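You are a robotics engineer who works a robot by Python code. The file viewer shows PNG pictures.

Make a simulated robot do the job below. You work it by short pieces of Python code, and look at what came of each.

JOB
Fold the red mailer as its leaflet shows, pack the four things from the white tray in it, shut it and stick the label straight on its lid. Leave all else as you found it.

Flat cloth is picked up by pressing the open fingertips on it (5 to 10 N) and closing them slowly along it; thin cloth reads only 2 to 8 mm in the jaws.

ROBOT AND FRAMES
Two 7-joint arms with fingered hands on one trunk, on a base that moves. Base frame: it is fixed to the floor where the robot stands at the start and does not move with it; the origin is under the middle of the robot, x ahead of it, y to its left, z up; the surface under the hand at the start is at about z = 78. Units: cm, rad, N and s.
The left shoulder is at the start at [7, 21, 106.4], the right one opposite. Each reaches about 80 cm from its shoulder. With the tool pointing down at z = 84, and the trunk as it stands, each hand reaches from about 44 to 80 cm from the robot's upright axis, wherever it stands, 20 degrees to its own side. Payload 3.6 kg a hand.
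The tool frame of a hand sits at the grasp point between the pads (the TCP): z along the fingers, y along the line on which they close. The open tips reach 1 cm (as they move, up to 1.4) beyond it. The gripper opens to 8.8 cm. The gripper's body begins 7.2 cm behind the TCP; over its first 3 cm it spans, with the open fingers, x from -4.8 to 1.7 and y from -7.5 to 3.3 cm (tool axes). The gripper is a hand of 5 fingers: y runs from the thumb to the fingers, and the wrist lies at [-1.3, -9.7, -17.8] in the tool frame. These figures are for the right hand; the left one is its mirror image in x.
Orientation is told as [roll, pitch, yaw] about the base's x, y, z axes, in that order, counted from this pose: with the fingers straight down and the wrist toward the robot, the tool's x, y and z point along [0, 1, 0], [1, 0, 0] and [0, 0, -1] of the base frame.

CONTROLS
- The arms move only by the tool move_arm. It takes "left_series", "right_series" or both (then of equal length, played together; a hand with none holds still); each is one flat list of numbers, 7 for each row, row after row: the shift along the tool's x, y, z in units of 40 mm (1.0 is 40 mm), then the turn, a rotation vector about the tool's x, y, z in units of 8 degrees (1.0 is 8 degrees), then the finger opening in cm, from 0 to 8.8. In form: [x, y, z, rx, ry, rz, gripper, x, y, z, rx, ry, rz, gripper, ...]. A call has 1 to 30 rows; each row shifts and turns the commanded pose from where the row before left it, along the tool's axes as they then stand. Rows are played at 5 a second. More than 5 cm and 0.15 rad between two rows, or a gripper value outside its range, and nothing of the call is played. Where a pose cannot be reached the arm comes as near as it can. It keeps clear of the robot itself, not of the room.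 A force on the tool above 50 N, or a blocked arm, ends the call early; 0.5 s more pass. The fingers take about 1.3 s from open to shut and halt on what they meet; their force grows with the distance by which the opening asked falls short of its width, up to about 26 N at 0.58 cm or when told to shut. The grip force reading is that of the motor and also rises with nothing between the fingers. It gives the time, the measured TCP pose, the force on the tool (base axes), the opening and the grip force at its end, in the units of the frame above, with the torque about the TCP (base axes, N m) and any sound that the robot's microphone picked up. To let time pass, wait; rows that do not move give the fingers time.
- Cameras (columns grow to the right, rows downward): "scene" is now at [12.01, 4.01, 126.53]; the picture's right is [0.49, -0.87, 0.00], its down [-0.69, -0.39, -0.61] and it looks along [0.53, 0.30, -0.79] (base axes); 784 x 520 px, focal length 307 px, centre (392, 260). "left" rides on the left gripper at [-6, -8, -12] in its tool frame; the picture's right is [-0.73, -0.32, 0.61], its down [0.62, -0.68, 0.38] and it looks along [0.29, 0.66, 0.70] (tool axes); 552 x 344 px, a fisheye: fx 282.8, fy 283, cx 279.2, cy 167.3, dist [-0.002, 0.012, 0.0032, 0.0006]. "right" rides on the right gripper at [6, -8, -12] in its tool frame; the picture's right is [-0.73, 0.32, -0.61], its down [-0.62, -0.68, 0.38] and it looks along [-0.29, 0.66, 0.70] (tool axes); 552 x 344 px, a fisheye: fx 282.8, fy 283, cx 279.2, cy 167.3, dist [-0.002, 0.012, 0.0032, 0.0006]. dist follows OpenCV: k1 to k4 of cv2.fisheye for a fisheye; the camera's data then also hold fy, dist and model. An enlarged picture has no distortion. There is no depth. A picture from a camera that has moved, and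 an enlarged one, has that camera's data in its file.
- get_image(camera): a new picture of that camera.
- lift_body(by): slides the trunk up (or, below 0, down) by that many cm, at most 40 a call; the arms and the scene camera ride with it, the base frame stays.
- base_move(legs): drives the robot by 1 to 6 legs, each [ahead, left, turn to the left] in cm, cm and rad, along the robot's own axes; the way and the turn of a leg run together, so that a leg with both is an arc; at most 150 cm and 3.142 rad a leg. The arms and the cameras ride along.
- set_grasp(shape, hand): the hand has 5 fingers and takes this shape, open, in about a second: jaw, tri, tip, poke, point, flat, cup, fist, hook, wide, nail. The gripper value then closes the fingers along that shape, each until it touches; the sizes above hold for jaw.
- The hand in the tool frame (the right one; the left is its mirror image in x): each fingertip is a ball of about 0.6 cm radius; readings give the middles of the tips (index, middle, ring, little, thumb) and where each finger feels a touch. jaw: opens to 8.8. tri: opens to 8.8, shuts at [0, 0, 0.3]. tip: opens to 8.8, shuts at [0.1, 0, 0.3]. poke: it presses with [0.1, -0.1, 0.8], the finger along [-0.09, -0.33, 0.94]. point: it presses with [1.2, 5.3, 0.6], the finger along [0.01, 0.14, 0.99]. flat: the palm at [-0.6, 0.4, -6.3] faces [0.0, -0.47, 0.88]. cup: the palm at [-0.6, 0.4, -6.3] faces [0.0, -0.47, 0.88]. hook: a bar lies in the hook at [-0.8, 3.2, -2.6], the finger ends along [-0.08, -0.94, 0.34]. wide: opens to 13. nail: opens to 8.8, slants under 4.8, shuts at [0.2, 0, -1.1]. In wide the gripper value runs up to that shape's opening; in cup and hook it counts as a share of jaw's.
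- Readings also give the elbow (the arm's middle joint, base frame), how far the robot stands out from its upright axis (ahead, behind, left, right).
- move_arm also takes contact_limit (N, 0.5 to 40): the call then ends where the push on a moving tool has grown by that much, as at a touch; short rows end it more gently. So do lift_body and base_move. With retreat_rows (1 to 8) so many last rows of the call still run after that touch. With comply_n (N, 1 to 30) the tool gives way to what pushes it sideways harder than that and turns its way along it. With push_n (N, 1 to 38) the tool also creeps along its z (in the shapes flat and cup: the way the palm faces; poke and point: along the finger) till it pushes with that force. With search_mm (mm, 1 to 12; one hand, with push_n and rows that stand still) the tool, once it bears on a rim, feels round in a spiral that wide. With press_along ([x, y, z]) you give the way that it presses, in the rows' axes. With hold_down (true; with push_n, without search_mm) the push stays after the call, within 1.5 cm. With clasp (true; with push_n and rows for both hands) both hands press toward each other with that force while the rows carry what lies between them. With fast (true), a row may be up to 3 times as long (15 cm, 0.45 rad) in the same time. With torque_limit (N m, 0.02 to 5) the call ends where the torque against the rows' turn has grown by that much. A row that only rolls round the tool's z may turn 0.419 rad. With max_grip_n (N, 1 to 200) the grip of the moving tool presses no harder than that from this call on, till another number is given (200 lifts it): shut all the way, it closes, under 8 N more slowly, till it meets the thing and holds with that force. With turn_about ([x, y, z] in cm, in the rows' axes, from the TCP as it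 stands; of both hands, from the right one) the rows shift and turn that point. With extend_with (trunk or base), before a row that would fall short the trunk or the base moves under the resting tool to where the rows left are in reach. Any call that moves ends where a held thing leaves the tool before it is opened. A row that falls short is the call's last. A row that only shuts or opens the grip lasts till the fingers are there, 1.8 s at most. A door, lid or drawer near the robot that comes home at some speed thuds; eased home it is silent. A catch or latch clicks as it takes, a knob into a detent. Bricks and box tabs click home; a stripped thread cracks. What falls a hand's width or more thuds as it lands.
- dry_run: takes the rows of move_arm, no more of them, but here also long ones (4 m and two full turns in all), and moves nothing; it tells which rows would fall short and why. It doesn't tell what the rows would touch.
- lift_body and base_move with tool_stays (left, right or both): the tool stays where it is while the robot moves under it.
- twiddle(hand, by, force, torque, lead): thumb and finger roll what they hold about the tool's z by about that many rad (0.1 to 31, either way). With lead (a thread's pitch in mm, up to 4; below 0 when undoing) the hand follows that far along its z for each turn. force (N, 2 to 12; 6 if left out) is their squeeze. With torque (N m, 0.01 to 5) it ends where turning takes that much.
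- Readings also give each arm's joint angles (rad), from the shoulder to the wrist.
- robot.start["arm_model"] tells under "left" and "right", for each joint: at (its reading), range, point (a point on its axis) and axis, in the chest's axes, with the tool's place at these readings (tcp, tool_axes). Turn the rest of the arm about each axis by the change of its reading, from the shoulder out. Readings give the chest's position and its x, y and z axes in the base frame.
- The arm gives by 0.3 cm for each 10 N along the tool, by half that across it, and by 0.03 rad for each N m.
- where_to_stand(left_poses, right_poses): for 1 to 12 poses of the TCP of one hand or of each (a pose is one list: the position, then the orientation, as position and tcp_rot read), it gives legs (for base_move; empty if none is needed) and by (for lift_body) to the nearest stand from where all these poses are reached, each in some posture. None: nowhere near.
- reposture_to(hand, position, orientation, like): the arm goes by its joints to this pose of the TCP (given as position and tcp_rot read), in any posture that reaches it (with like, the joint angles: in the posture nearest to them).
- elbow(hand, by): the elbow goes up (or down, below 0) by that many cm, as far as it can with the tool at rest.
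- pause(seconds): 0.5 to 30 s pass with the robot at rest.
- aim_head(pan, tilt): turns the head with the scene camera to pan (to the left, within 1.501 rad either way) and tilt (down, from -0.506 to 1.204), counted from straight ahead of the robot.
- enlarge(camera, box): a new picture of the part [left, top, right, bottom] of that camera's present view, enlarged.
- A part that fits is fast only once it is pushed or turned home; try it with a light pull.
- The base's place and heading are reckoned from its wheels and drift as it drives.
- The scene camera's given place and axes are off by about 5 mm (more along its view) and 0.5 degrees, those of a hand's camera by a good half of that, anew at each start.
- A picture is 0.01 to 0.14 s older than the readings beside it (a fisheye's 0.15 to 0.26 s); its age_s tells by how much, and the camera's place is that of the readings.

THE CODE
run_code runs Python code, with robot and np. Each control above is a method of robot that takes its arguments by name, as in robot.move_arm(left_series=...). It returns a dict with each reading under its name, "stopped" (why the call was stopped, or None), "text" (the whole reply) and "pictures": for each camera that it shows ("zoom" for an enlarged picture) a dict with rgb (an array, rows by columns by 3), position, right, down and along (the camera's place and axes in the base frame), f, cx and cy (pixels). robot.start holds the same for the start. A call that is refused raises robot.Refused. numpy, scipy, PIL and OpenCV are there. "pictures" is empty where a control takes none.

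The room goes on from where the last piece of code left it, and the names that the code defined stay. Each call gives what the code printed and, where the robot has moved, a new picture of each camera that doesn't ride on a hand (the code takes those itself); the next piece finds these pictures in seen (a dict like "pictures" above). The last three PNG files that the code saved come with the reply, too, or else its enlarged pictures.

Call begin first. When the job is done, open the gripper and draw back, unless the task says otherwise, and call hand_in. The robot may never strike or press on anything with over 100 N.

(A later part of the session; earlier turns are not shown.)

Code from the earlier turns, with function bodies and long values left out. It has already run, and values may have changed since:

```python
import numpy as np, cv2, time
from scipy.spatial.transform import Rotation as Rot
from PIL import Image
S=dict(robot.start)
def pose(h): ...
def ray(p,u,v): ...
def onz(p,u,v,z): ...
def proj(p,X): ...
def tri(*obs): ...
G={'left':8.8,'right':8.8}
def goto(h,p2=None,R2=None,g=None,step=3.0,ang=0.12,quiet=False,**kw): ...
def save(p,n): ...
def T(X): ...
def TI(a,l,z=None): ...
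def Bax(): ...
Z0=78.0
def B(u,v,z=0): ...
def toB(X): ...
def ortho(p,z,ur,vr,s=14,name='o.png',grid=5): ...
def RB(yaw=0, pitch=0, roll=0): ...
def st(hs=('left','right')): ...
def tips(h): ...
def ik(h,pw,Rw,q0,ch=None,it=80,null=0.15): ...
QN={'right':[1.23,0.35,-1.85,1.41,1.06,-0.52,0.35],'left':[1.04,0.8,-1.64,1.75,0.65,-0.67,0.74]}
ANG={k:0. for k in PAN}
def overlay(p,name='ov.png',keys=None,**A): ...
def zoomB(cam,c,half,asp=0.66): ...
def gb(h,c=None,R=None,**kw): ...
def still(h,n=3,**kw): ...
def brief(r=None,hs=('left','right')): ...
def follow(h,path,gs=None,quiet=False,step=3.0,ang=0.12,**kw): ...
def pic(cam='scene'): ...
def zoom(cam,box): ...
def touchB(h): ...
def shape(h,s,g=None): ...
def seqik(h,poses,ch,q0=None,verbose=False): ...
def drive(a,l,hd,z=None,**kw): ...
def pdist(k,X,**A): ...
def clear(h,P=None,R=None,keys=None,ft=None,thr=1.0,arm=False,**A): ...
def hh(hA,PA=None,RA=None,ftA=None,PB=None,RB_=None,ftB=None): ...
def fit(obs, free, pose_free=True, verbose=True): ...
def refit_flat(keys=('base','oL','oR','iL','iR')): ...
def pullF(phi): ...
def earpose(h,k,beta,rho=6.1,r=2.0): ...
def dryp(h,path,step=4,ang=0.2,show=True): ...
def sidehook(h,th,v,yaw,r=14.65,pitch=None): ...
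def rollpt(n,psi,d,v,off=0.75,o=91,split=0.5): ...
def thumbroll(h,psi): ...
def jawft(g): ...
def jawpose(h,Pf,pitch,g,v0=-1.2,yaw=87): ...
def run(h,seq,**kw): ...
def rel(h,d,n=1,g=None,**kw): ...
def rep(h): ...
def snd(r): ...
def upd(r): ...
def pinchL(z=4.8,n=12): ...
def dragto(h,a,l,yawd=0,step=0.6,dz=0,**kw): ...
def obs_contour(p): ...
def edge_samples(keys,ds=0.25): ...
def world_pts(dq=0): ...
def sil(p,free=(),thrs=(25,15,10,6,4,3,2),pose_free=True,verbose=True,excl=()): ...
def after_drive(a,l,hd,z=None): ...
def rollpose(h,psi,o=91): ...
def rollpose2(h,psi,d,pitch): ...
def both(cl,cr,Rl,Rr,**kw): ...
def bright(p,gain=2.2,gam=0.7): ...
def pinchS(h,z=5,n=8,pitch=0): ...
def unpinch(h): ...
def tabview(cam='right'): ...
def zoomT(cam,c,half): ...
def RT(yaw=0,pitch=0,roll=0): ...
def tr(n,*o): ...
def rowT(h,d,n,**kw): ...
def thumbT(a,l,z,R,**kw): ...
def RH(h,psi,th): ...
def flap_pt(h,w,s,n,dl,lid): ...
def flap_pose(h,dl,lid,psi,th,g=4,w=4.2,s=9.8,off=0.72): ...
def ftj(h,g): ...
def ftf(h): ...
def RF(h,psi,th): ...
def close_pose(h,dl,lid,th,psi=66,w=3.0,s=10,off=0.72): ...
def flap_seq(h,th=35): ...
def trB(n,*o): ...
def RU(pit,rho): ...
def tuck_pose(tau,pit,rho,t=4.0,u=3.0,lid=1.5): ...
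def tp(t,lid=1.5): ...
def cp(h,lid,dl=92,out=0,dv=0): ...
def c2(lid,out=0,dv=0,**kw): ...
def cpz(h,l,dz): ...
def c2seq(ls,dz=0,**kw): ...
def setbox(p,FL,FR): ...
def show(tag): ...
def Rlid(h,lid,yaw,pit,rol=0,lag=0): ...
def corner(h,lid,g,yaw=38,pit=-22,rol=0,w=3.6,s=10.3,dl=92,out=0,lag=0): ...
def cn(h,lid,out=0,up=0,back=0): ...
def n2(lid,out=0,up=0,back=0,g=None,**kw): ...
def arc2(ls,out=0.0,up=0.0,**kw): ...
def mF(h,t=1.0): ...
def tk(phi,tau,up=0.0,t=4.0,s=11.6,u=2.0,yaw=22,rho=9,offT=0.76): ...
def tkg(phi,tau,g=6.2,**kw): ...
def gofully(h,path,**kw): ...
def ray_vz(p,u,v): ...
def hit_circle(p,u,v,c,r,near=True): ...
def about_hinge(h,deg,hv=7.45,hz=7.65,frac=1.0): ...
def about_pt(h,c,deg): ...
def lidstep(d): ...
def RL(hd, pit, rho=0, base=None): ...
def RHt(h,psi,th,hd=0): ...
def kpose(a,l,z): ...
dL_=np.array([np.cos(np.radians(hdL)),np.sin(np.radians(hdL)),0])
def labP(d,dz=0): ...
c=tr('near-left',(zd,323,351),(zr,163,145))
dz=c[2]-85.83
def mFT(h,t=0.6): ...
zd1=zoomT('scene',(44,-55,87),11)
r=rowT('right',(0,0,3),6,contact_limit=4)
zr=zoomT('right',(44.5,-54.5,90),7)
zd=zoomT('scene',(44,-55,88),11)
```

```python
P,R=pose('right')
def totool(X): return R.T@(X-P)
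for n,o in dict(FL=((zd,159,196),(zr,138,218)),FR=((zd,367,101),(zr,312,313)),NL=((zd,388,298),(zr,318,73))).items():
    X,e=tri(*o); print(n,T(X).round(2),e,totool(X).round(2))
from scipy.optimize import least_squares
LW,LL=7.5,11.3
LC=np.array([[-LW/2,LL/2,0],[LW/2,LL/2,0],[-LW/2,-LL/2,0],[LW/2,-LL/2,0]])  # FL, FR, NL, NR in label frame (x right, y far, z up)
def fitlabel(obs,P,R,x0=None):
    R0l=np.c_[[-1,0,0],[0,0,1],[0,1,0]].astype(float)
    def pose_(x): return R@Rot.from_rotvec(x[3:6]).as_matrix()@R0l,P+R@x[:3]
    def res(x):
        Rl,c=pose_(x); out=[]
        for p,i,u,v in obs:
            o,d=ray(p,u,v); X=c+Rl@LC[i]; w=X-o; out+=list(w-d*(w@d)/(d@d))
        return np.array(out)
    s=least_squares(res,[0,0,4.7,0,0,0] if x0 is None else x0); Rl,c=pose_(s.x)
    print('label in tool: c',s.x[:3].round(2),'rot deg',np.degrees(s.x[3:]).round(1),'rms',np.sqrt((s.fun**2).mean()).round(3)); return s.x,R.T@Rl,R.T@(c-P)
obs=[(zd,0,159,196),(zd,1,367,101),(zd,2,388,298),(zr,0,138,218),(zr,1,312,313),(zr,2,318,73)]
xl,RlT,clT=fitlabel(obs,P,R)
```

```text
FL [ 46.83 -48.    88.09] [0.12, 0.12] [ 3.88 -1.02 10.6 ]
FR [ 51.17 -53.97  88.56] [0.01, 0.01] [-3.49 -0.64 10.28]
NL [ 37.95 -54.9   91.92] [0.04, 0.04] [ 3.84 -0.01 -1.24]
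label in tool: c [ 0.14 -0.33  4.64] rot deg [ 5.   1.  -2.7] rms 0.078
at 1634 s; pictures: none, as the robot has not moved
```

```python
path=[(TI(34,-58,96),RL(20,-76))]
print(dryp('right',path)); follow('right',path,step=2,ang=0.08)
shape('left','poke')
after_drive(-17,-10,5,113)
print(S['right_finger_force'])
drive(-17,-10,5,113)
r=upd(robot.aim_head(pan=0.08,tilt=0.78))
print(st(),S['left_fingertips'])
z=zoomB('scene',(3,-3,7),26); save(bright(z,1.5),'z.png')
```

```text
3 every row is in reach
True
    right_touch : [[0.7, 0.01, 0.28], [-0.77, -0.04, 0.37], None, None, [0.0, -0.03, 0.17]]
R B [ 59.27 -13.71  17.96] yaw,pitch,roll [ 17.  -76.    0.4] F(B) [-0.8 -0.2 -0.4] w 0.03 q [-0.02  0.11 -0.16  2.12 -0.81 -0.16  0.87] elbowT [ -8. -78.  79.]
left [-20.39 -20.05  17.35] {} elbow [-11.  42. 112.] wristT [ 15.  27. 112.]
right [22.02 -7.09 21.07] {} elbow [ -6. -33.  82.] wristT [ 20. -24.  94.]
12.3
    right_touch : [[0.78, 0.11, 0.3], [-0.58, -0.01, 0.25], None, None, [0.01, -0.02, 0.22]]
    right_touch : [[0.69, 0.12, 0.29], [-0.62, 0.0, 0.29], None, None, [-0.04, -0.07, 0.19]]
robot [-17.2  -11.07   4.34 113.08]
L B [-19.15 -19.63  17.44] yaw,pitch,roll [-29.3  -5.2  -5.1] F(B) [0.5 0.8 1.1] w 0.03 q [ 1.08  1.52 -1.1   2.21  1.51 -0.83  0.18] elbowT [-10.  42. 113.]
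R B [23.11 -7.05 21.05] yaw,pitch,roll [  5.7 -76.1   0.9] F(B) [ 0.7 -1.2 -0.6] w 0.03 q [-0.02  0.11 -0.16  2.12 -0.81 -0.16  0.88] elbowT [ -6. -34.  82.]
None [[-0.17, 0.07, 0.35], [0.79, -0.32, -3.98], [2.06, -0.49, -4.66], [3.09, -0.66, -5.25], [-0.49, -0.34, -3.33]]
at 1643 s; pictures: scene, z.png
```

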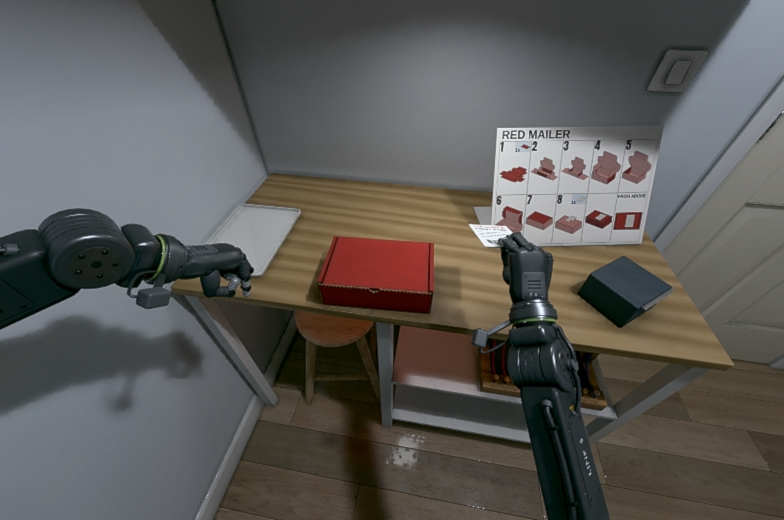

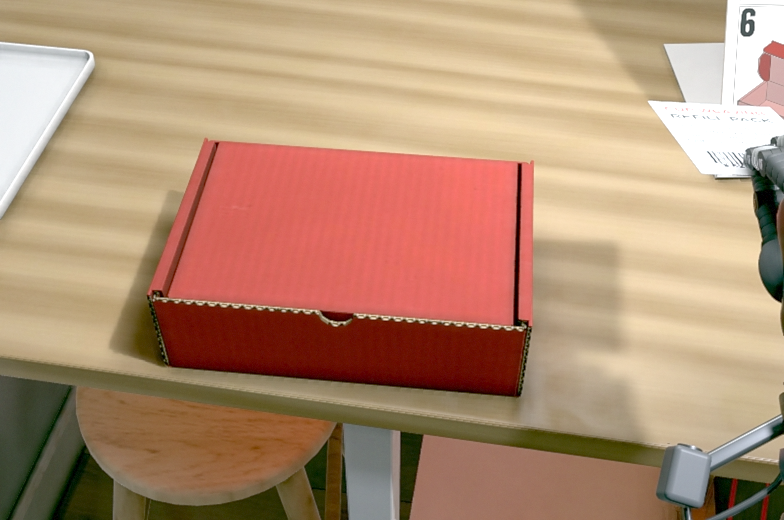

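```python
setbox(z,(167,365),(520,395)); ANG.update(lid=88.5,tuck=90,K=92,F=88)
Rpk=RB(-55,-15,0)
path=[(B(-12,-6,19),RB(-45,-10,0)),(B(-4,5,15),Rpk)]
print(dryp('left',path+[(B(1.9,4.7,8.4),Rpk)])); follow('left',path,contact_limit=4)
pl_=pic('left'); save(pl_,'pl.png')
zl=zoomB('left',(1,0,7.7),14); save(bright(zl,1.2),'zl.png')
z=zoomB('scene',(1,0,7),18)
a=ortho(z,7.7,(-14,14),(-10,10),s=20,name=None,grid=2); b=ortho(zl,7.7,(-14,14),(-10,10),s=20,name=None,grid=2)
Image.fromarray(np.hstack([a,b])).save('o.png')
```

```text
front edge len 24.22
box T [45.04  1.67] 3.2
11 every row is in reach
True
    right_touch : [[0.71, 0.12, 0.11], [-0.62, -0.1, 0.21], None, None, [-0.01, -0.05, 0.21]]
L B [-4.01  5.22 14.98] yaw,pitch,roll [-54.7 -15.   -0.1] F(B) [-0.8  0.8 -0.6] w 0.03 q [ 1.23  0.51 -1.06  1.07  1.66 -0.94 -0.67] elbowT [ 14.  26. 105.]
at 1655 s; pictures: scene, pl.png, zl.png, o.png
```

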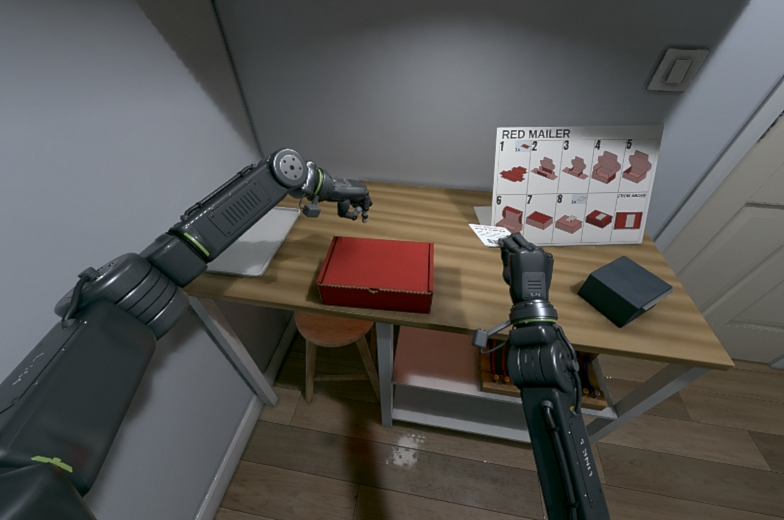

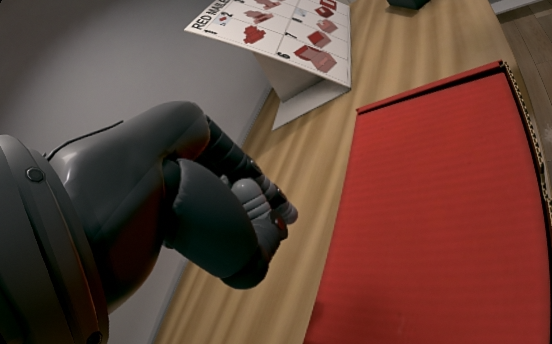

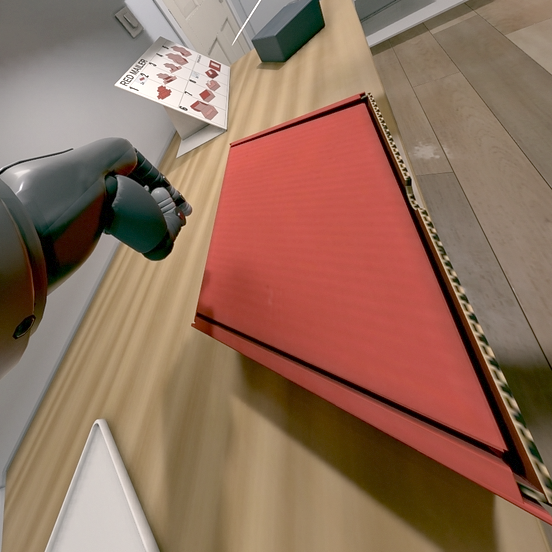

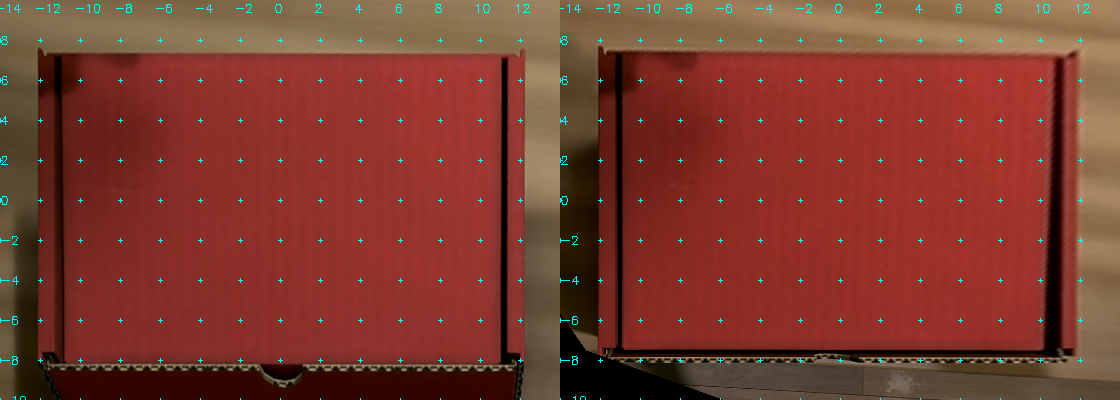

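```python
UF,VF,ZF=1.95,5.5,7.7
def labpose(h=0,beta=19,du=0,dv=0,dyaw=0):
    Rl=Bax()@Rot.from_euler('z',np.radians(dyaw)).as_matrix()@Rot.from_euler('x',-np.radians(beta)).as_matrix()
    c=B(UF+du,VF+dv,ZF+h)-Rl[:,1]*LL/2; R=Rl@RlT.T; return c-R@clT,R
FT_tri=np.array(S['right_fingertips'])
for h_ in (2.5,0):
    P,R=labpose(h_); print(toB(P).round(2),clear('right',P,R,thr=1.5),hh('right',P,R),hh('right',P,R,None,B(1.9,4.6,8.9),Rpk))
path=[labpose(7,dv=-3,du=6),labpose(2.5)]
if dryp('right',path+[labpose(0),labpose(0,dv=-6)]): follow('right',path,step=1.5,ang=0.08,contact_limit=4)
z=zoomB('scene',(2,0,10),15); save(bright(z,1.0),'z.png')
zl=zoomB('left',(2,0,11),8); save(bright(zl,1.0),'zl.png')
zr=zoomB('right',(2,1,11),7); save(bright(zr,1.3),'zr.png')
```

```text
[ 2.02 -4.27 13.48] {} (9.2, 'tip0', 'f0') (3.0, 'f0', 'cam')
[ 2.02 -4.27 10.98] {'th:F': 1.0, 'th:lid': 1.1, 'th:tuck': 1.1} (9.6, 'tip0', 'tip0') (4.2, 'f0', 'cam')
10 every row is in reach
    right_touch : [[0.69, -0.05, 0.2], [-0.64, 0.01, 0.28], None, None, [-0.06, -0.13, 0.32]]
R B [ 2.14 -4.15 13.63] yaw,pitch,roll [ -9.3 -75.7   8.1] F(B) [ 0.6  0.3 -0.8] w 0.03 q [ 0.52  0.04 -1.1   1.43 -1.5  -1.14  1.72] elbowT [  8. -29.  87.]
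at 1666 s; pictures: scene, z.png, zl.png, zr.png
```

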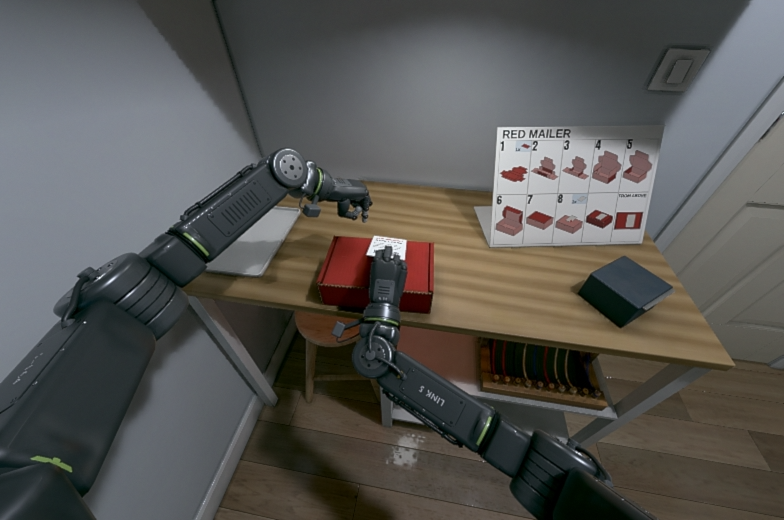

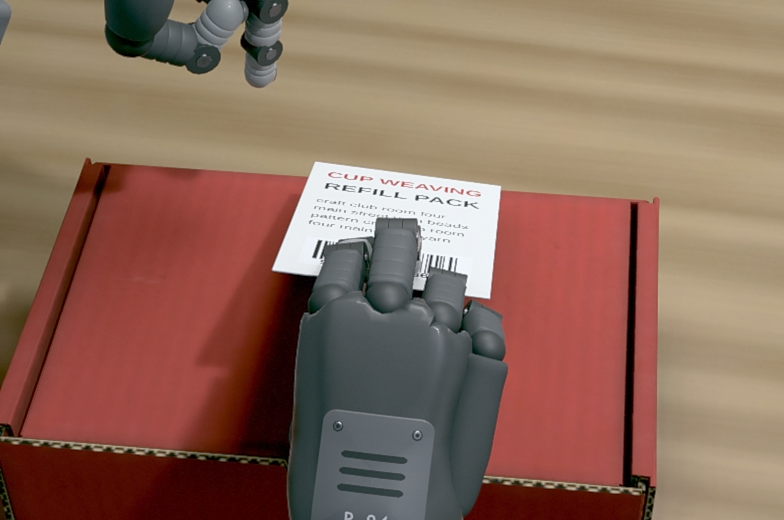

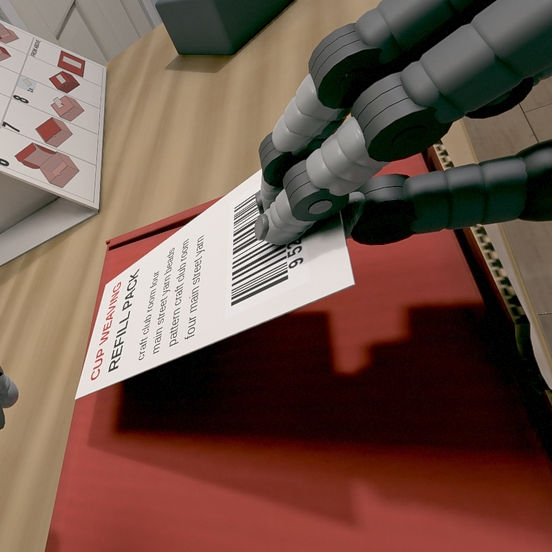

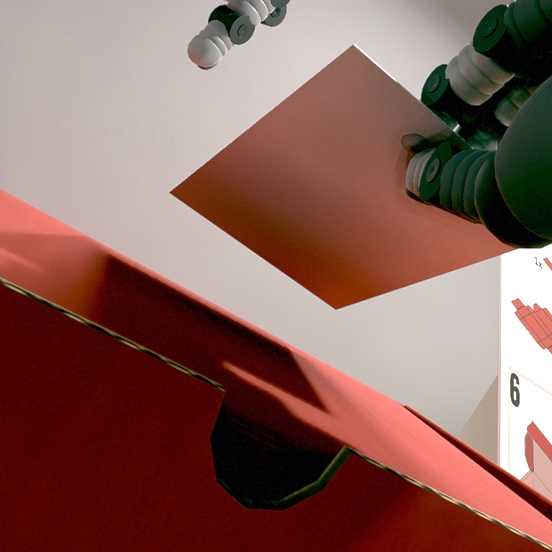

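```python
import inspect
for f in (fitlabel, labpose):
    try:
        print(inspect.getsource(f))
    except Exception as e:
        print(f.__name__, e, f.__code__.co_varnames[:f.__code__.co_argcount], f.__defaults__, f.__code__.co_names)
print(LC, LW, LL)
print('old', RlT, clT)
print(pose('right'))
save(z,'z.png') if False else None
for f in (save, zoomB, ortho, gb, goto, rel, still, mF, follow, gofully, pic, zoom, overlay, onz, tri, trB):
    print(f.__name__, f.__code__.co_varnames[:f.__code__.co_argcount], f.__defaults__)
```

```text
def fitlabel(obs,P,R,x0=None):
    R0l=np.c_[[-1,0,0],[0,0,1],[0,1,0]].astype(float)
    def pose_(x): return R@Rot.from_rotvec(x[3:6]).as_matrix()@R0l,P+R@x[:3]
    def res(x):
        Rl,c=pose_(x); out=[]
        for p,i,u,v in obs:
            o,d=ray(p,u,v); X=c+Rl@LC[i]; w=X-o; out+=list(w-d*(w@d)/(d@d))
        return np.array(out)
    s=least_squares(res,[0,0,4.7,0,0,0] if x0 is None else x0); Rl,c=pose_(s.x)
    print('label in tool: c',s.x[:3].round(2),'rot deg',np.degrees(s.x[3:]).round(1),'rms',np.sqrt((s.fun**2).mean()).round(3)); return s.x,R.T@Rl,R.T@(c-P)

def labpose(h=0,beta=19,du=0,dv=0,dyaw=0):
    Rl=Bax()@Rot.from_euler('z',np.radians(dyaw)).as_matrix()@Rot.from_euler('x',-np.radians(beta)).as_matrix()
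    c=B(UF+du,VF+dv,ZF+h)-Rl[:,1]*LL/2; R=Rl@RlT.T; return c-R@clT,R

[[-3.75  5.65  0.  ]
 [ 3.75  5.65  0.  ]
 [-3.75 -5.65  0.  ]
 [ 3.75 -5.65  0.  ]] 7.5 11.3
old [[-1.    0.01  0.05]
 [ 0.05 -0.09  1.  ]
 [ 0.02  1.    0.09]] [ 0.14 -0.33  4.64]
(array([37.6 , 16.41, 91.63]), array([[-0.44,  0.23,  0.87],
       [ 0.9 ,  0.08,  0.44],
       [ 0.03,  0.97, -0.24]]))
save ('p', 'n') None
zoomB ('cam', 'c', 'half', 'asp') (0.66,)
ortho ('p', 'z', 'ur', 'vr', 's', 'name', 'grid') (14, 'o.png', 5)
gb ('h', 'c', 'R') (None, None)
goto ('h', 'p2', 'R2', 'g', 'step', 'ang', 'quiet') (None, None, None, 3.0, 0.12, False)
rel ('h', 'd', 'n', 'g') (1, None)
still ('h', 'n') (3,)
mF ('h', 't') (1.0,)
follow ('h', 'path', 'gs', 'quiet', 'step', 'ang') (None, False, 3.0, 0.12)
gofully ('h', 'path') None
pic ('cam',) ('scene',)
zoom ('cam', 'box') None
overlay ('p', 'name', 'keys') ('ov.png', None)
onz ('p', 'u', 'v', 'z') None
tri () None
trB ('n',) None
at 1666 s; pictures: none, as the robot has not moved
```

```python
obs=[(z,0,315,162),(z,1,501,185),(z,2,273,271),(z,3,490,298),(zl,0,76,399),(zl,1,106,284),(zl,2,355,286),(zr,0,169,192),(zr,1,336,310),(zr,2,353,44)]
P_,R_=pose('right')
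xl2,RlT2,clT2=fitlabel(obs,P_,R_)
Rl=R_@RlT2; c=P_+R_@clT2
for i in range(4): print(i, toB(c+Rl@LC[i]).round(2))
print('old')
Rl=R_@RlT; c=P_+R_@clT
for i in range(4): print(i, toB(c+Rl@LC[i]).round(2))
save(z,'z.png'); save(zl,'zl.png'); save(zr,'zr.png')
```

```text
label in tool: c [ 0.21 -0.66  4.51] rot deg [6.6 1.5 1.6] rms 0.05
0 [-1.86  5.39 10.17]
1 [5.62 5.32 9.65]
2 [-1.68 -5.18 14.16]
3 [ 5.81 -5.25 13.64]
old
0 [-1.7   5.6  10.33]
1 [ 5.8   5.63 10.36]
2 [-1.68 -5.08 14.02]
3 [ 5.82 -5.05 14.05]
at 1666 s; pictures: z.png, zl.png, zr.png
```

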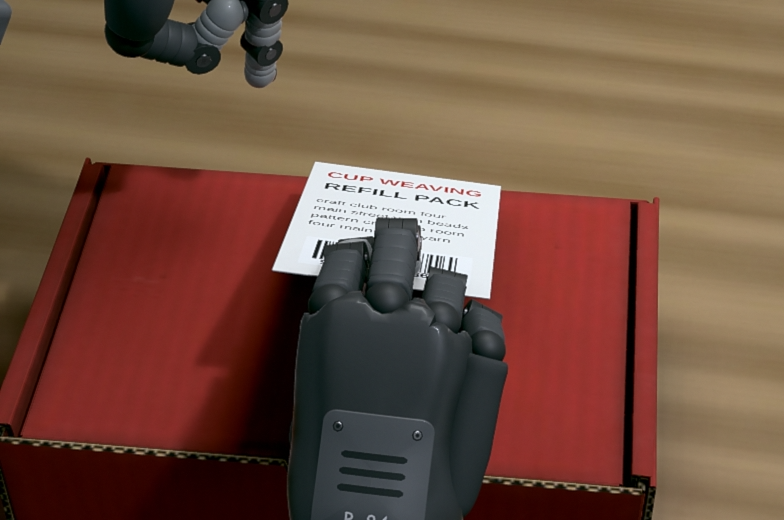

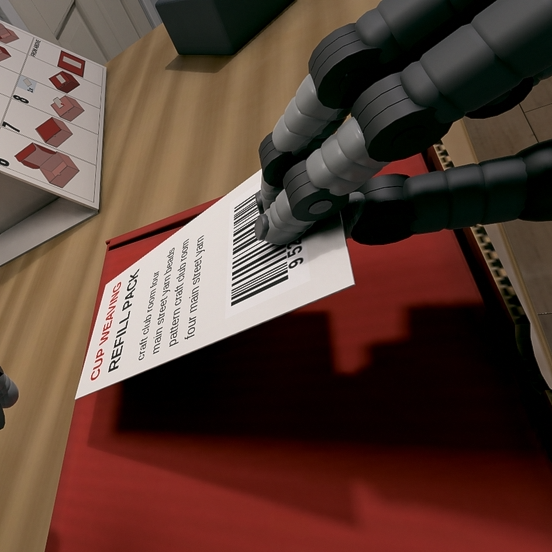

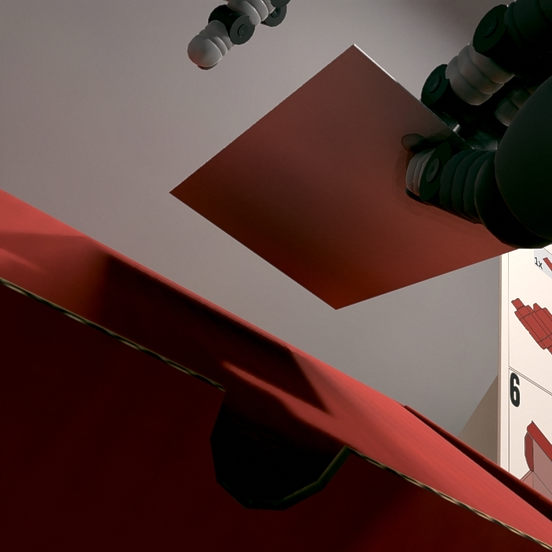

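```python
xl,RlT,clT=xl2,RlT2,clT2
p,R=labpose(1.0)
print(toB(p).round(2))
r=goto('right',p,R,step=0.5,ang=0.03)
print(r['stopped'])
pause_=robot.pause(seconds=0.6); upd(pause_)
z=zoomB('scene',(0,0,8),15); zl=zoomB('left',(2,0,9),9); zr=zoomB('right',(2,1,9),8)
P_,R_=pose('right'); Rl=R_@RlT; c=P_+R_@clT
for nm,pp in (('z',z),('zl',zl),('zr',zr)):
    print(nm,[tuple(np.round(proj(pp,c+Rl@LC[i]))) for i in range(4)])
save(z,'z.png'); save(zl,'zl.png'); save(zr,'zr.png')
```

```text
[ 2.03 -4.11 12.15]
    right_touch : [[0.74, 0.03, 0.18], [-0.82, -0.02, 0.26], None, None, [-0.16, -0.09, 0.32]]
R B [ 1.98 -4.19 12.1 ] yaw,pitch,roll [  6.1 -77.8  -7.6] F(B) [ 0.6 -0.2  0.4] w 0.03 q [ 0.53  0.04 -1.13  1.36 -1.56 -1.15  1.75] elbowT [  8. -29.  87.]
None
z [(np.float64(365.0), np.float64(153.0)), (np.float64(552.0), np.float64(167.0)), (np.float64(316.0), np.float64(275.0)), (np.float64(533.0), np.float64(293.0))]
zl [(np.float64(76.0), np.float64(362.0)), (np.float64(96.0), np.float64(252.0)), (np.float64(339.0), np.float64(289.0)), (np.float64(301.0), np.float64(125.0))]
zr [(np.float64(208.0), np.float64(206.0)), (np.float64(349.0), np.float64(305.0)), (np.float64(367.0), np.float64(83.0)), (np.float64(548.0), np.float64(242.0))]
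at 1668 s; pictures: scene, z.png, zl.png, zr.png
```

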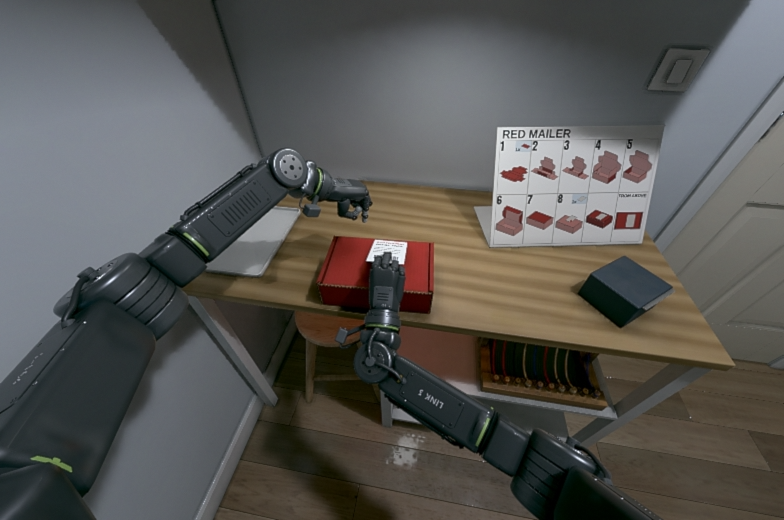

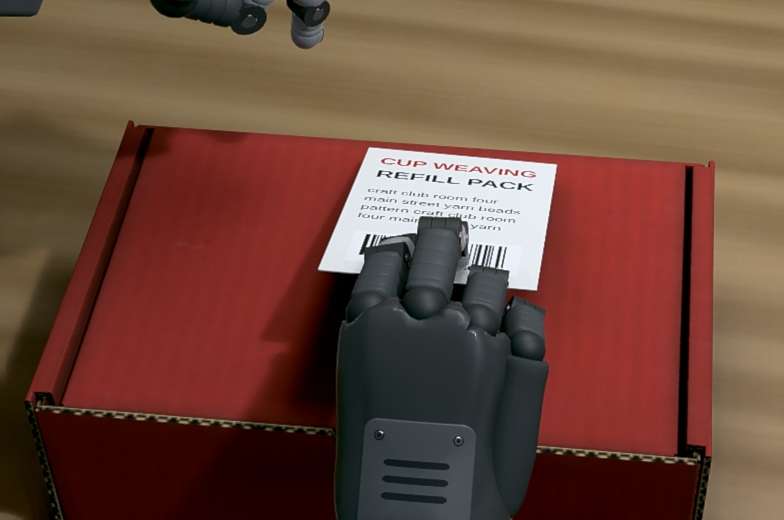

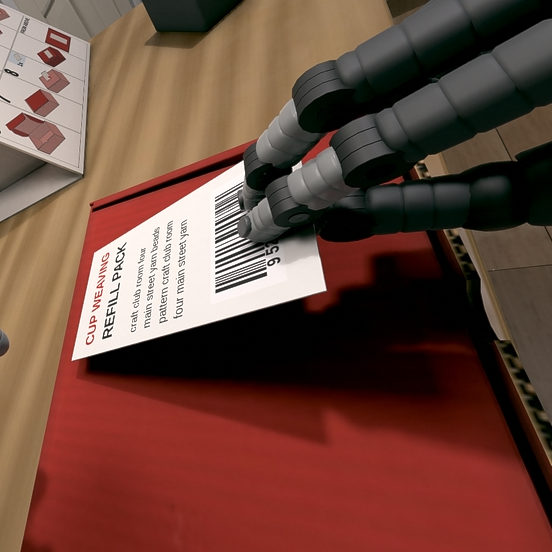

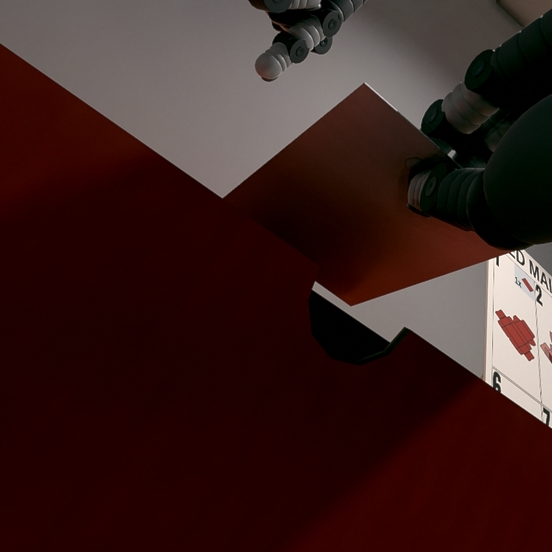

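```python
obs=[(z,0,369,147),(z,1,557,164),(z,2,318,270),(z,3,538,290),(zl,0,72,361),(zl,1,93,253),(zl,2,326,291),(zr,1,352,305),(zr,2,364,83)]
P_,R_=pose('right')
xl2,RlT2,clT2=fitlabel(obs,P_,R_)
Rl=R_@RlT2; c=P_+R_@clT2
for i in range(4): print(i, toB(c+Rl@LC[i]).round(2))
print('lid in scene')
for n,(u,v) in dict(FL=(152,129),FR=(685,166),NL=(62,405),NR=(678,455)).items():
    print(n,toB(onz(z,u,v,Z0+7.7)).round(2))
print('label via scene at fitted heights')
for i,(u,v) in enumerate([(369,147),(557,164),(318,270),(538,290)]):
    print(i,toB(onz(z,u,v,(c+Rl@LC[i])[2])).round(2))
im=ortho(z,7.7,(-14,14),(-10,10),s=28,grid=2)
```

```text
label in tool: c [ 0.13 -0.61  4.74] rot deg [6.5 1.1 2. ] rms 0.049
0 [-1.71  5.71  8.73]
1 [5.79 5.61 8.64]
2 [-1.8  -5.   12.33]
3 [ 5.7  -5.1  12.24]
lid in scene
FL [-11.04   7.16   7.7 ]
FR [11.03  7.13  7.7 ]
NL [-10.77  -8.1    7.7 ]
NR [11.03 -8.13  7.7 ]
label via scene at fitted heights
0 [-1.71  5.78  8.73]
1 [5.88 5.63 8.64]
2 [-1.82 -5.02 12.33]
3 [ 5.82 -5.12 12.24]
at 1668 s; pictures: o.png
```

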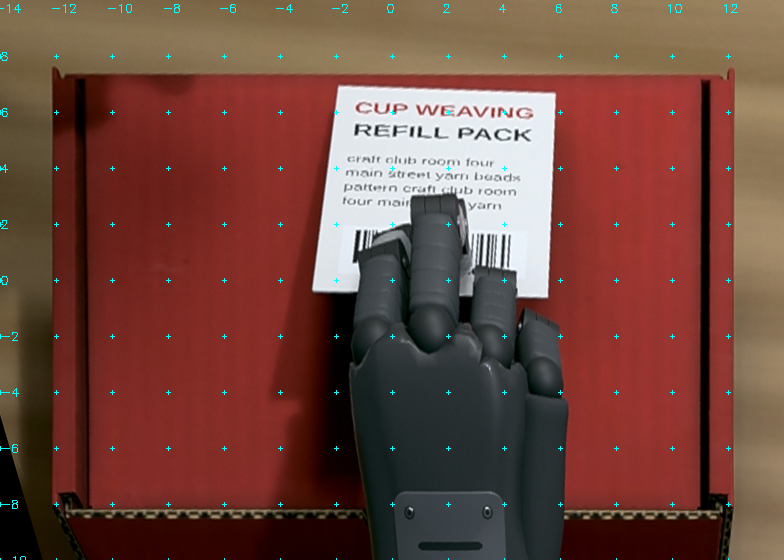

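```python
xl,RlT,clT=xl2,RlT2,clT2
VF=5.45
p,R=labpose(0.35)
print(toB(p).round(2))
r=goto('right',p,R,step=0.3,ang=0.02)
print(r['stopped'])
upd(robot.pause(seconds=0.6))
z=zoomB('scene',(0,0,8),15); zl=zoomB('left',(2,0,9),9); z2=zoomB('scene',(2,4,8),7)
P_,R_=pose('right'); Rl=R_@RlT; c=P_+R_@clT
for i in range(4): print(i, toB(c+Rl@LC[i]).round(2))
for nm,pp in (('z',z),('zl',zl),('z2',z2)):
    print(nm,[tuple(int(x) for x in np.round(proj(pp,c+Rl@LC[i]))) for i in range(4)])
save(z2,'z2.png'); save(zl,'zl.png'); im=ortho(z,7.7,(-14,14),(-10,10),s=28,grid=2)
```

```text
[ 1.97 -4.38 11.52]
    right_touch : [[0.67, -0.11, 0.27], [-0.77, 0.0, 0.26], None, None, [-0.07, -0.06, 0.32]]
R B [ 1.82 -4.29 11.53] yaw,pitch,roll [  9.9 -77.  -10.8] F(B) [ 0.5 -0.5  0. ] w 0.03 q [ 0.52  0.05 -1.14  1.37 -1.56 -1.13  1.75] elbowT [  8. -29.  87.]
None
0 [-1.95  5.52  8.01]
1 [5.55 5.53 8.03]
2 [-1.95 -5.15 11.73]
3 [ 5.55 -5.15 11.74]
z [(363, 164), (548, 177), (315, 285), (530, 300)]
zl [(81, 368), (99, 258), (339, 303), (300, 137)]
z2 [(193, 191), (600, 218), (87, 456), (560, 490)]
at 1669 s; pictures: scene, z2.png, zl.png, o.png
```

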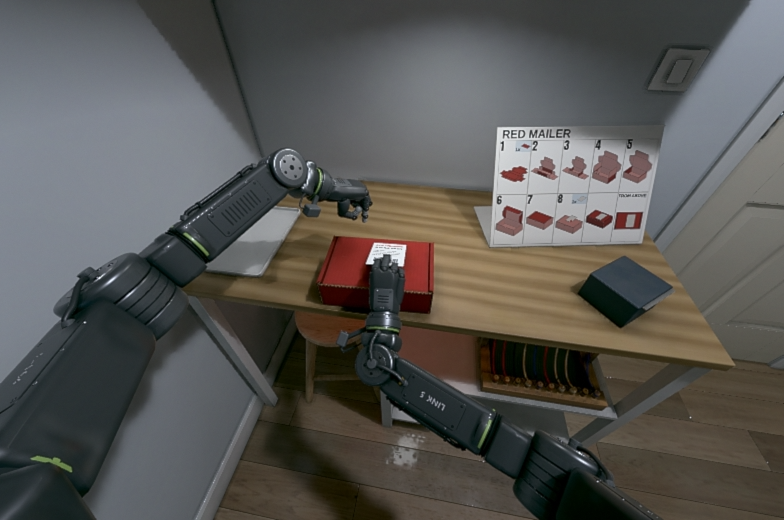

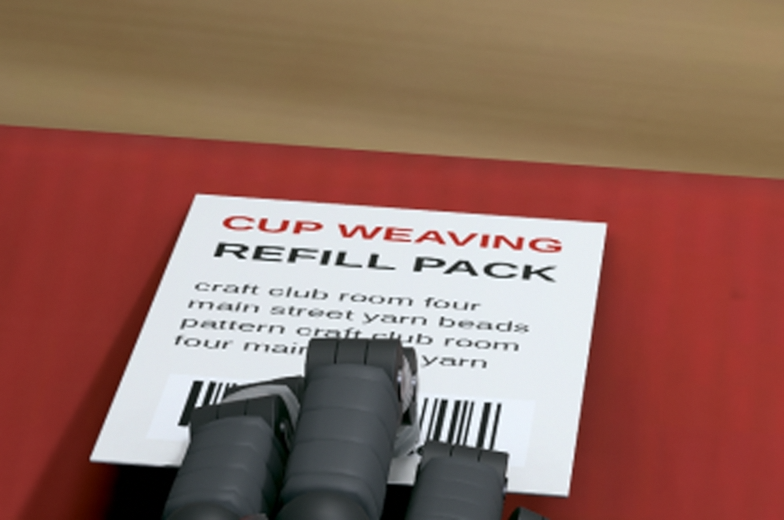

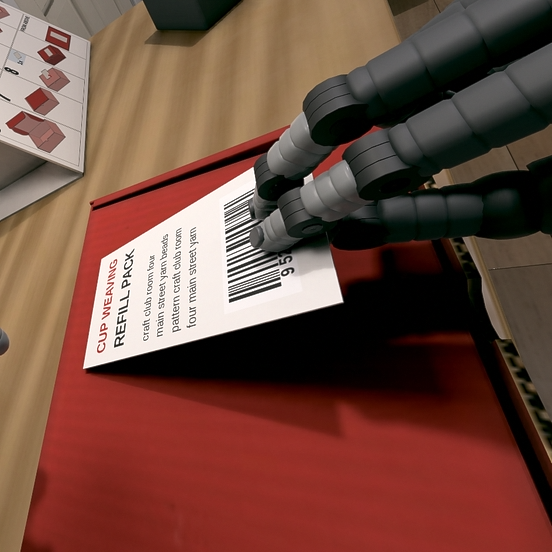

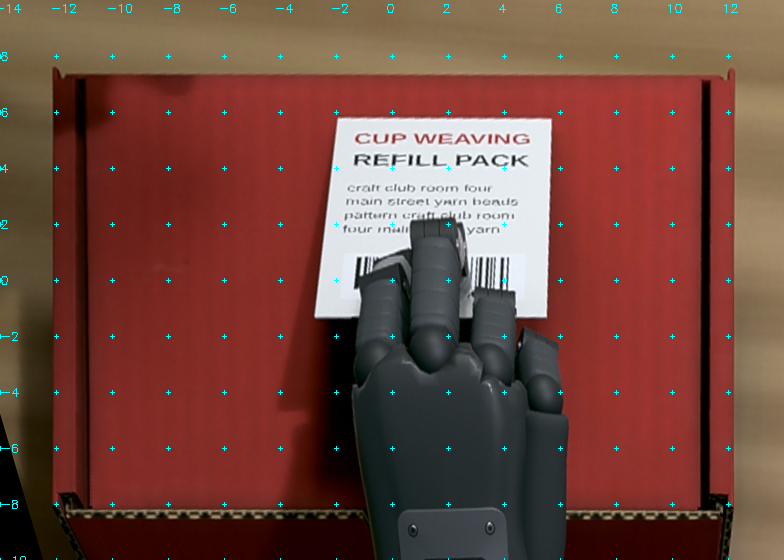

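```python
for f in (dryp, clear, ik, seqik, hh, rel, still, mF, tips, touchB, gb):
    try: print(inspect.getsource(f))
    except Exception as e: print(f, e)
st('left') if True else None
for yaw,pit in ((-55,-15),(-65,-10),(-75,-10),(-75,0),(-85,0)):
    R=RB(yaw,pit,0); P=B(1.95,4.6,8.4)
    print(yaw,pit,'cam',toB(P+R@np.array([-6,-8,-12])).round(1),'wrist',toB(P+R@np.array([1.3,-9.7,-17.8])).round(1),'thumb',toB(P+R@np.array([0,-4.6,-4])).round(1))
P_,R_=pose('right')
for nm,x in dict(cam=[6,-8,-12],wrist=[-1.3,-9.7,-17.8],knuckle=[1.5,3.3,-7.2],pip=[1.3,4.0,-3]).items(): print(nm,toB(P_+R_@np.array(x)).round(1))
```

```text
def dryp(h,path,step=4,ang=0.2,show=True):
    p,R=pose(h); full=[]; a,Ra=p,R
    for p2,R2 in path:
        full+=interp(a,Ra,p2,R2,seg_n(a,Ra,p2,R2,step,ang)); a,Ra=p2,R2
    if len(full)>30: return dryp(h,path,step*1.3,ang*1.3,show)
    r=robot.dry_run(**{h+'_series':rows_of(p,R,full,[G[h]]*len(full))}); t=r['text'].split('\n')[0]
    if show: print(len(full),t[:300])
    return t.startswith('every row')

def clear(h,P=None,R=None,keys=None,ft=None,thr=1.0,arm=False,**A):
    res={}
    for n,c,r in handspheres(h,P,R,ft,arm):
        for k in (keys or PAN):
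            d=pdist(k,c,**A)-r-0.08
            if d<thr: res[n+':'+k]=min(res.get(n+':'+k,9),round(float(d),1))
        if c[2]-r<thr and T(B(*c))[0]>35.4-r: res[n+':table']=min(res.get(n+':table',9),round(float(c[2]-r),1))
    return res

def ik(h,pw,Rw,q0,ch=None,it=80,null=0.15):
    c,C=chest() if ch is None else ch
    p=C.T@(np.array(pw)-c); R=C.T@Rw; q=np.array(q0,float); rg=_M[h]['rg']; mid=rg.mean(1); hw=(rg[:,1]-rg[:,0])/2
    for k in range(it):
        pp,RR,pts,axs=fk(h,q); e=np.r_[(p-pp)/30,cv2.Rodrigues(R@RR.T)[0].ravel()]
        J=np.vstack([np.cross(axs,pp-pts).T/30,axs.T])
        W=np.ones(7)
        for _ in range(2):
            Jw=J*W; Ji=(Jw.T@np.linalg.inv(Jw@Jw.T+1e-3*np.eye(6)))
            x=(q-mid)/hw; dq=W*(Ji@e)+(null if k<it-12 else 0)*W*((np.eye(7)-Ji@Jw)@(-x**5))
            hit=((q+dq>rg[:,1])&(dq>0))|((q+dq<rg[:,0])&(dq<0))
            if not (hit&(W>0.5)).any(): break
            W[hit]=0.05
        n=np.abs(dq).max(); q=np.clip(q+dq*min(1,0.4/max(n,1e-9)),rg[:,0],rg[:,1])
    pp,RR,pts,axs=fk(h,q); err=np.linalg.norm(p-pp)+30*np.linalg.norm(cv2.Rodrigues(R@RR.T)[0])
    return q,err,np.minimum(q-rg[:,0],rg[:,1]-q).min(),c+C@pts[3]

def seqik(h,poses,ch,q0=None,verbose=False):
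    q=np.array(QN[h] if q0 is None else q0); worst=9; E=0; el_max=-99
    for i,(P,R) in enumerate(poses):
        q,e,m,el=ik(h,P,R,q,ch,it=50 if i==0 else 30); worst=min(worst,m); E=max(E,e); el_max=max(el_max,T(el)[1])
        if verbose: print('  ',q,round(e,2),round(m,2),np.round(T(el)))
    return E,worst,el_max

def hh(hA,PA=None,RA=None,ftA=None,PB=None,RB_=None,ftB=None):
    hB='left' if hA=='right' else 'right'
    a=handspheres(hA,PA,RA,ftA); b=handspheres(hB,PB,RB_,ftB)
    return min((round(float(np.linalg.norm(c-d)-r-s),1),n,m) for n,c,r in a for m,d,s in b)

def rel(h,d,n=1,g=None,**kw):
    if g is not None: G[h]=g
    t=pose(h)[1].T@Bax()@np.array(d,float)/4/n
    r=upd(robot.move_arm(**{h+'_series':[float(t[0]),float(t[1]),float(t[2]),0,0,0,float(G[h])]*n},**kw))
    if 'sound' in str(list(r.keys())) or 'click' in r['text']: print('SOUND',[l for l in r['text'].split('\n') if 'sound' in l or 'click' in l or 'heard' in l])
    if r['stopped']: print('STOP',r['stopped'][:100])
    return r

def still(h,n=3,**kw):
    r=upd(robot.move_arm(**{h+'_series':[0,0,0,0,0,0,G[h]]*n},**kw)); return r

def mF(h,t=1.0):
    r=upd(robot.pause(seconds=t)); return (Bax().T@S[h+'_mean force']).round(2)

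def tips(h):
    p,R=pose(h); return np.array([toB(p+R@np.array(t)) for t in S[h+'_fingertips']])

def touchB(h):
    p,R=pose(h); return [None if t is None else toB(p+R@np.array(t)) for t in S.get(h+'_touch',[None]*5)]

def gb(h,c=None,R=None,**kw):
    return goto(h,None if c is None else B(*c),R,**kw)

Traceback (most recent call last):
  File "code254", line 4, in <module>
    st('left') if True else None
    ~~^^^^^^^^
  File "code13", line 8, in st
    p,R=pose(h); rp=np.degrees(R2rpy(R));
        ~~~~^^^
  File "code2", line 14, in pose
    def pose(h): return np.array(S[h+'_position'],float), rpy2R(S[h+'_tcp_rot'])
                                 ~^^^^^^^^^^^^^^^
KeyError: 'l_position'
at 1669 s; pictures: none, as the robot has not moved
```

```python
st(['left'])
for yaw,pit in ((-55,-15),(-65,-10),(-75,-10),(-75,0),(-85,0),(-75,-25)):
    R=RB(yaw,pit,0); P=B(1.95,4.6,8.4)
    print(yaw,pit,'cam',toB(P+R@np.array([-6,-8,-12])).round(1),'wrist',toB(P+R@np.array([1.3,-9.7,-17.8])).round(1),'thumb',toB(P+R@np.array([0,-4.6,-4])).round(1), hh('left',P,R))
    q,e,m,el=ik('left',P,R,S['left_joints'] if 'left_joints' in S else QN['left']); print('   ik',round(e,2),round(m,2),T(el).round(0))
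P_,R_=pose('right')
for nm,x in dict(cam=[6,-8,-12],wrist=[-1.3,-9.7,-17.8],knuckle=[1.5,3.3,-7.2],pip=[1.3,4.0,-3]).items(): print(nm,toB(P_+R_@np.array(x)).round(1))
print([k for k in S.keys()])
print(S['left_fingertips'])
```

```text
L B [-3.99  5.29 15.04] yaw,pitch,roll [-54.7 -15.   -0.1] F(B) [-0.4 -0.6  0.1] w 0.03 q [ 1.23  0.52 -1.06  1.07  1.66 -0.94 -0.66] elbowT [ 14.  25. 105.]
-55 -15 cam [-3.5 -6.5 17.9] wrist [-10.2  -2.4  23.1] thumb [-2.5  1.5 11.1] (3.4, 'cam', 'f0')
   ik 0.0 0.63 [ 15.  22. 102.]
-65 -10 cam [-4.5 -5.  18.8] wrist [-10.1   0.4  24.2] thumb [-2.8  2.4 11.5] (5.2, 'cam', 'f0')
   ik 0.0 0.43 [ 17.  19. 104.]
-75 -10 cam [-6.1 -3.8 18.8] wrist [-10.6   2.6  24.2] thumb [-3.1  3.2 11.5] (6.2, 'th', 'tip0')
   ik 0.0 0.24 [ 18.  15. 105.]
-75 0 cam [-4.2 -3.3 20.4] wrist [-7.8  3.3 26.2] thumb [-2.5  3.4 12.4] (6.3, 'th', 'tip0')
   ik 0.0 0.19 [ 19.  11. 108.]
-85 0 cam [-5.5 -2.1 20.4] wrist [-7.8  5.  26.2] thumb [-2.6  4.2 12.4] (6.6, 'th', 'tip0')
   ik 1.93 0.1 [ 19.  11. 108.]
-75 -25 cam [-8.4 -4.4 15.9] wrist [-14.1   1.6  20.4] thumb [-3.7  3.1 10.1] (6.1, 'th', 'tip0')
   ik 0.0 0.39 [ 18.  18. 106.]
cam [ -4.1 -17.7   6.1]
wrist [  3.2 -23.8   6. ]
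knuckle [  0.1 -10.6  16.3]
pip [ 0.3 -6.3 16. ]
['stopped', 'text', 'clock', 'left_position', 'left_tcp_rot', 'left_ft_force', 'left_ft_torque', 'left_width', 'left_finger_force', 'left_shape', 'left_fingertips', 'left_joint angles', 'left_elbow', 'right_position', 'right_tcp_rot', 'right_ft_force', 'right_ft_torque', 'right_width', 'right_finger_force', 'right_shape', 'right_fingertips', 'right_joint angles', 'right_elbow', 'trunk travel left (down, up)', 'robot x, y, heading', 'stands out', 'chest position', 'chest axes', 'head pan, tilt', 'pictures', 'arm_model', "right joints allow a turn about the tool's z of", "left joints allow a turn about the tool's z of", 'left_mean force', 'right_mean force', 'right hand out of reach, approached as far as the arm can', 'stopped in row 14 (left hand)', 'left_still pressing with', 'left_touch', 'right_touch', 'stopped in row 9 (right hand)', 'stopped in row 7 (left hand)', 'stopped in row 8 (right hand)', 'stopped in row 7 (right hand)', 'right_still pressing with', 'stops so far', 'stopped in row 3 (left hand)', 'stopped in row 11 (left hand)', 'stopped in row 10 (right hand)', 'stopped in row 5 (right hand)', 'stopped in row 6 (right hand)', 'stopped in row 2 (left hand)', 'stopped in row 6 (left hand)', 'heard', 'stopped in row 8 (left hand)', 'stopped in row 4 (right hand)', 'stopped in row 9 (left hand)', 'stopped in row 10 (left hand)', 'stopped in row 13 (left hand)', 'left hand out of reach, approached as far as the arm can', 'stopped in row 11 (right hand)', 'stopped in row 4 (left hand)']
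[[-0.17, 0.07, 0.35], [0.79, -0.32, -3.98], [2.06, -0.49, -4.66], [3.09, -0.66, -5.25], [-0.49, -0.34, -3.33]]
at 1669 s; pictures: none, as the robot has not moved
```

```python
Rpk=RB(-65,-15,0)
def tipto(c,R=None,**kw):
    R=Rpk if R is None else R
    return goto('left',B(*c)-R@np.array([-0.17,0.07,0.35]),R,**kw)
r=tipto((1.9,4.6,12),step=1.5,ang=0.05); print(r['stopped'])
print(tips('left')[0])
f0=mF('right',0.6)
r=rel('right',(0.1,-0.05,-0.2),2); print(mF('right',0.6)-f0)
r=rel('right',(0,0,-0.15),2); print(mF('right',0.6)-f0)
z=zoomB('scene',(0,0,8),15); zl=zoomB('left',(2,1,9),8)
P_,R_=pose('right'); Rl=R_@RlT; c=P_+R_@clT
for i in range(4): print(i, toB(c+Rl@LC[i]).round(2))
save(zl,'zl.png'); im=ortho(z,7.7,(-14,14),(-10,10),s=28,grid=2)
```

```text
right_touch : [[0.78, 0.06, 0.21], [-0.81, 0.02, 0.3], None, None, [-0.02, -0.07, 0.35]]
L B [ 1.53  4.68 12.26] yaw,pitch,roll [-65.1 -14.8   0.1] F(B) [ 0.  -0.4 -0.6] w 0.03 q [ 1.21  0.36 -1.04  0.92  1.71 -1.   -0.88] elbowT [ 16.  22. 104.]
None
[ 1.74  4.59 11.94]
[ 0.39  0.   -0.03]
[ 0.21  0.16 -0.36]
0 [-1.67  5.36  7.62]
1 [5.83 5.36 7.64]
2 [-1.68 -5.31 11.35]
3 [ 5.82 -5.31 11.36]
at 1673 s; pictures: scene, zl.png, o.png
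```

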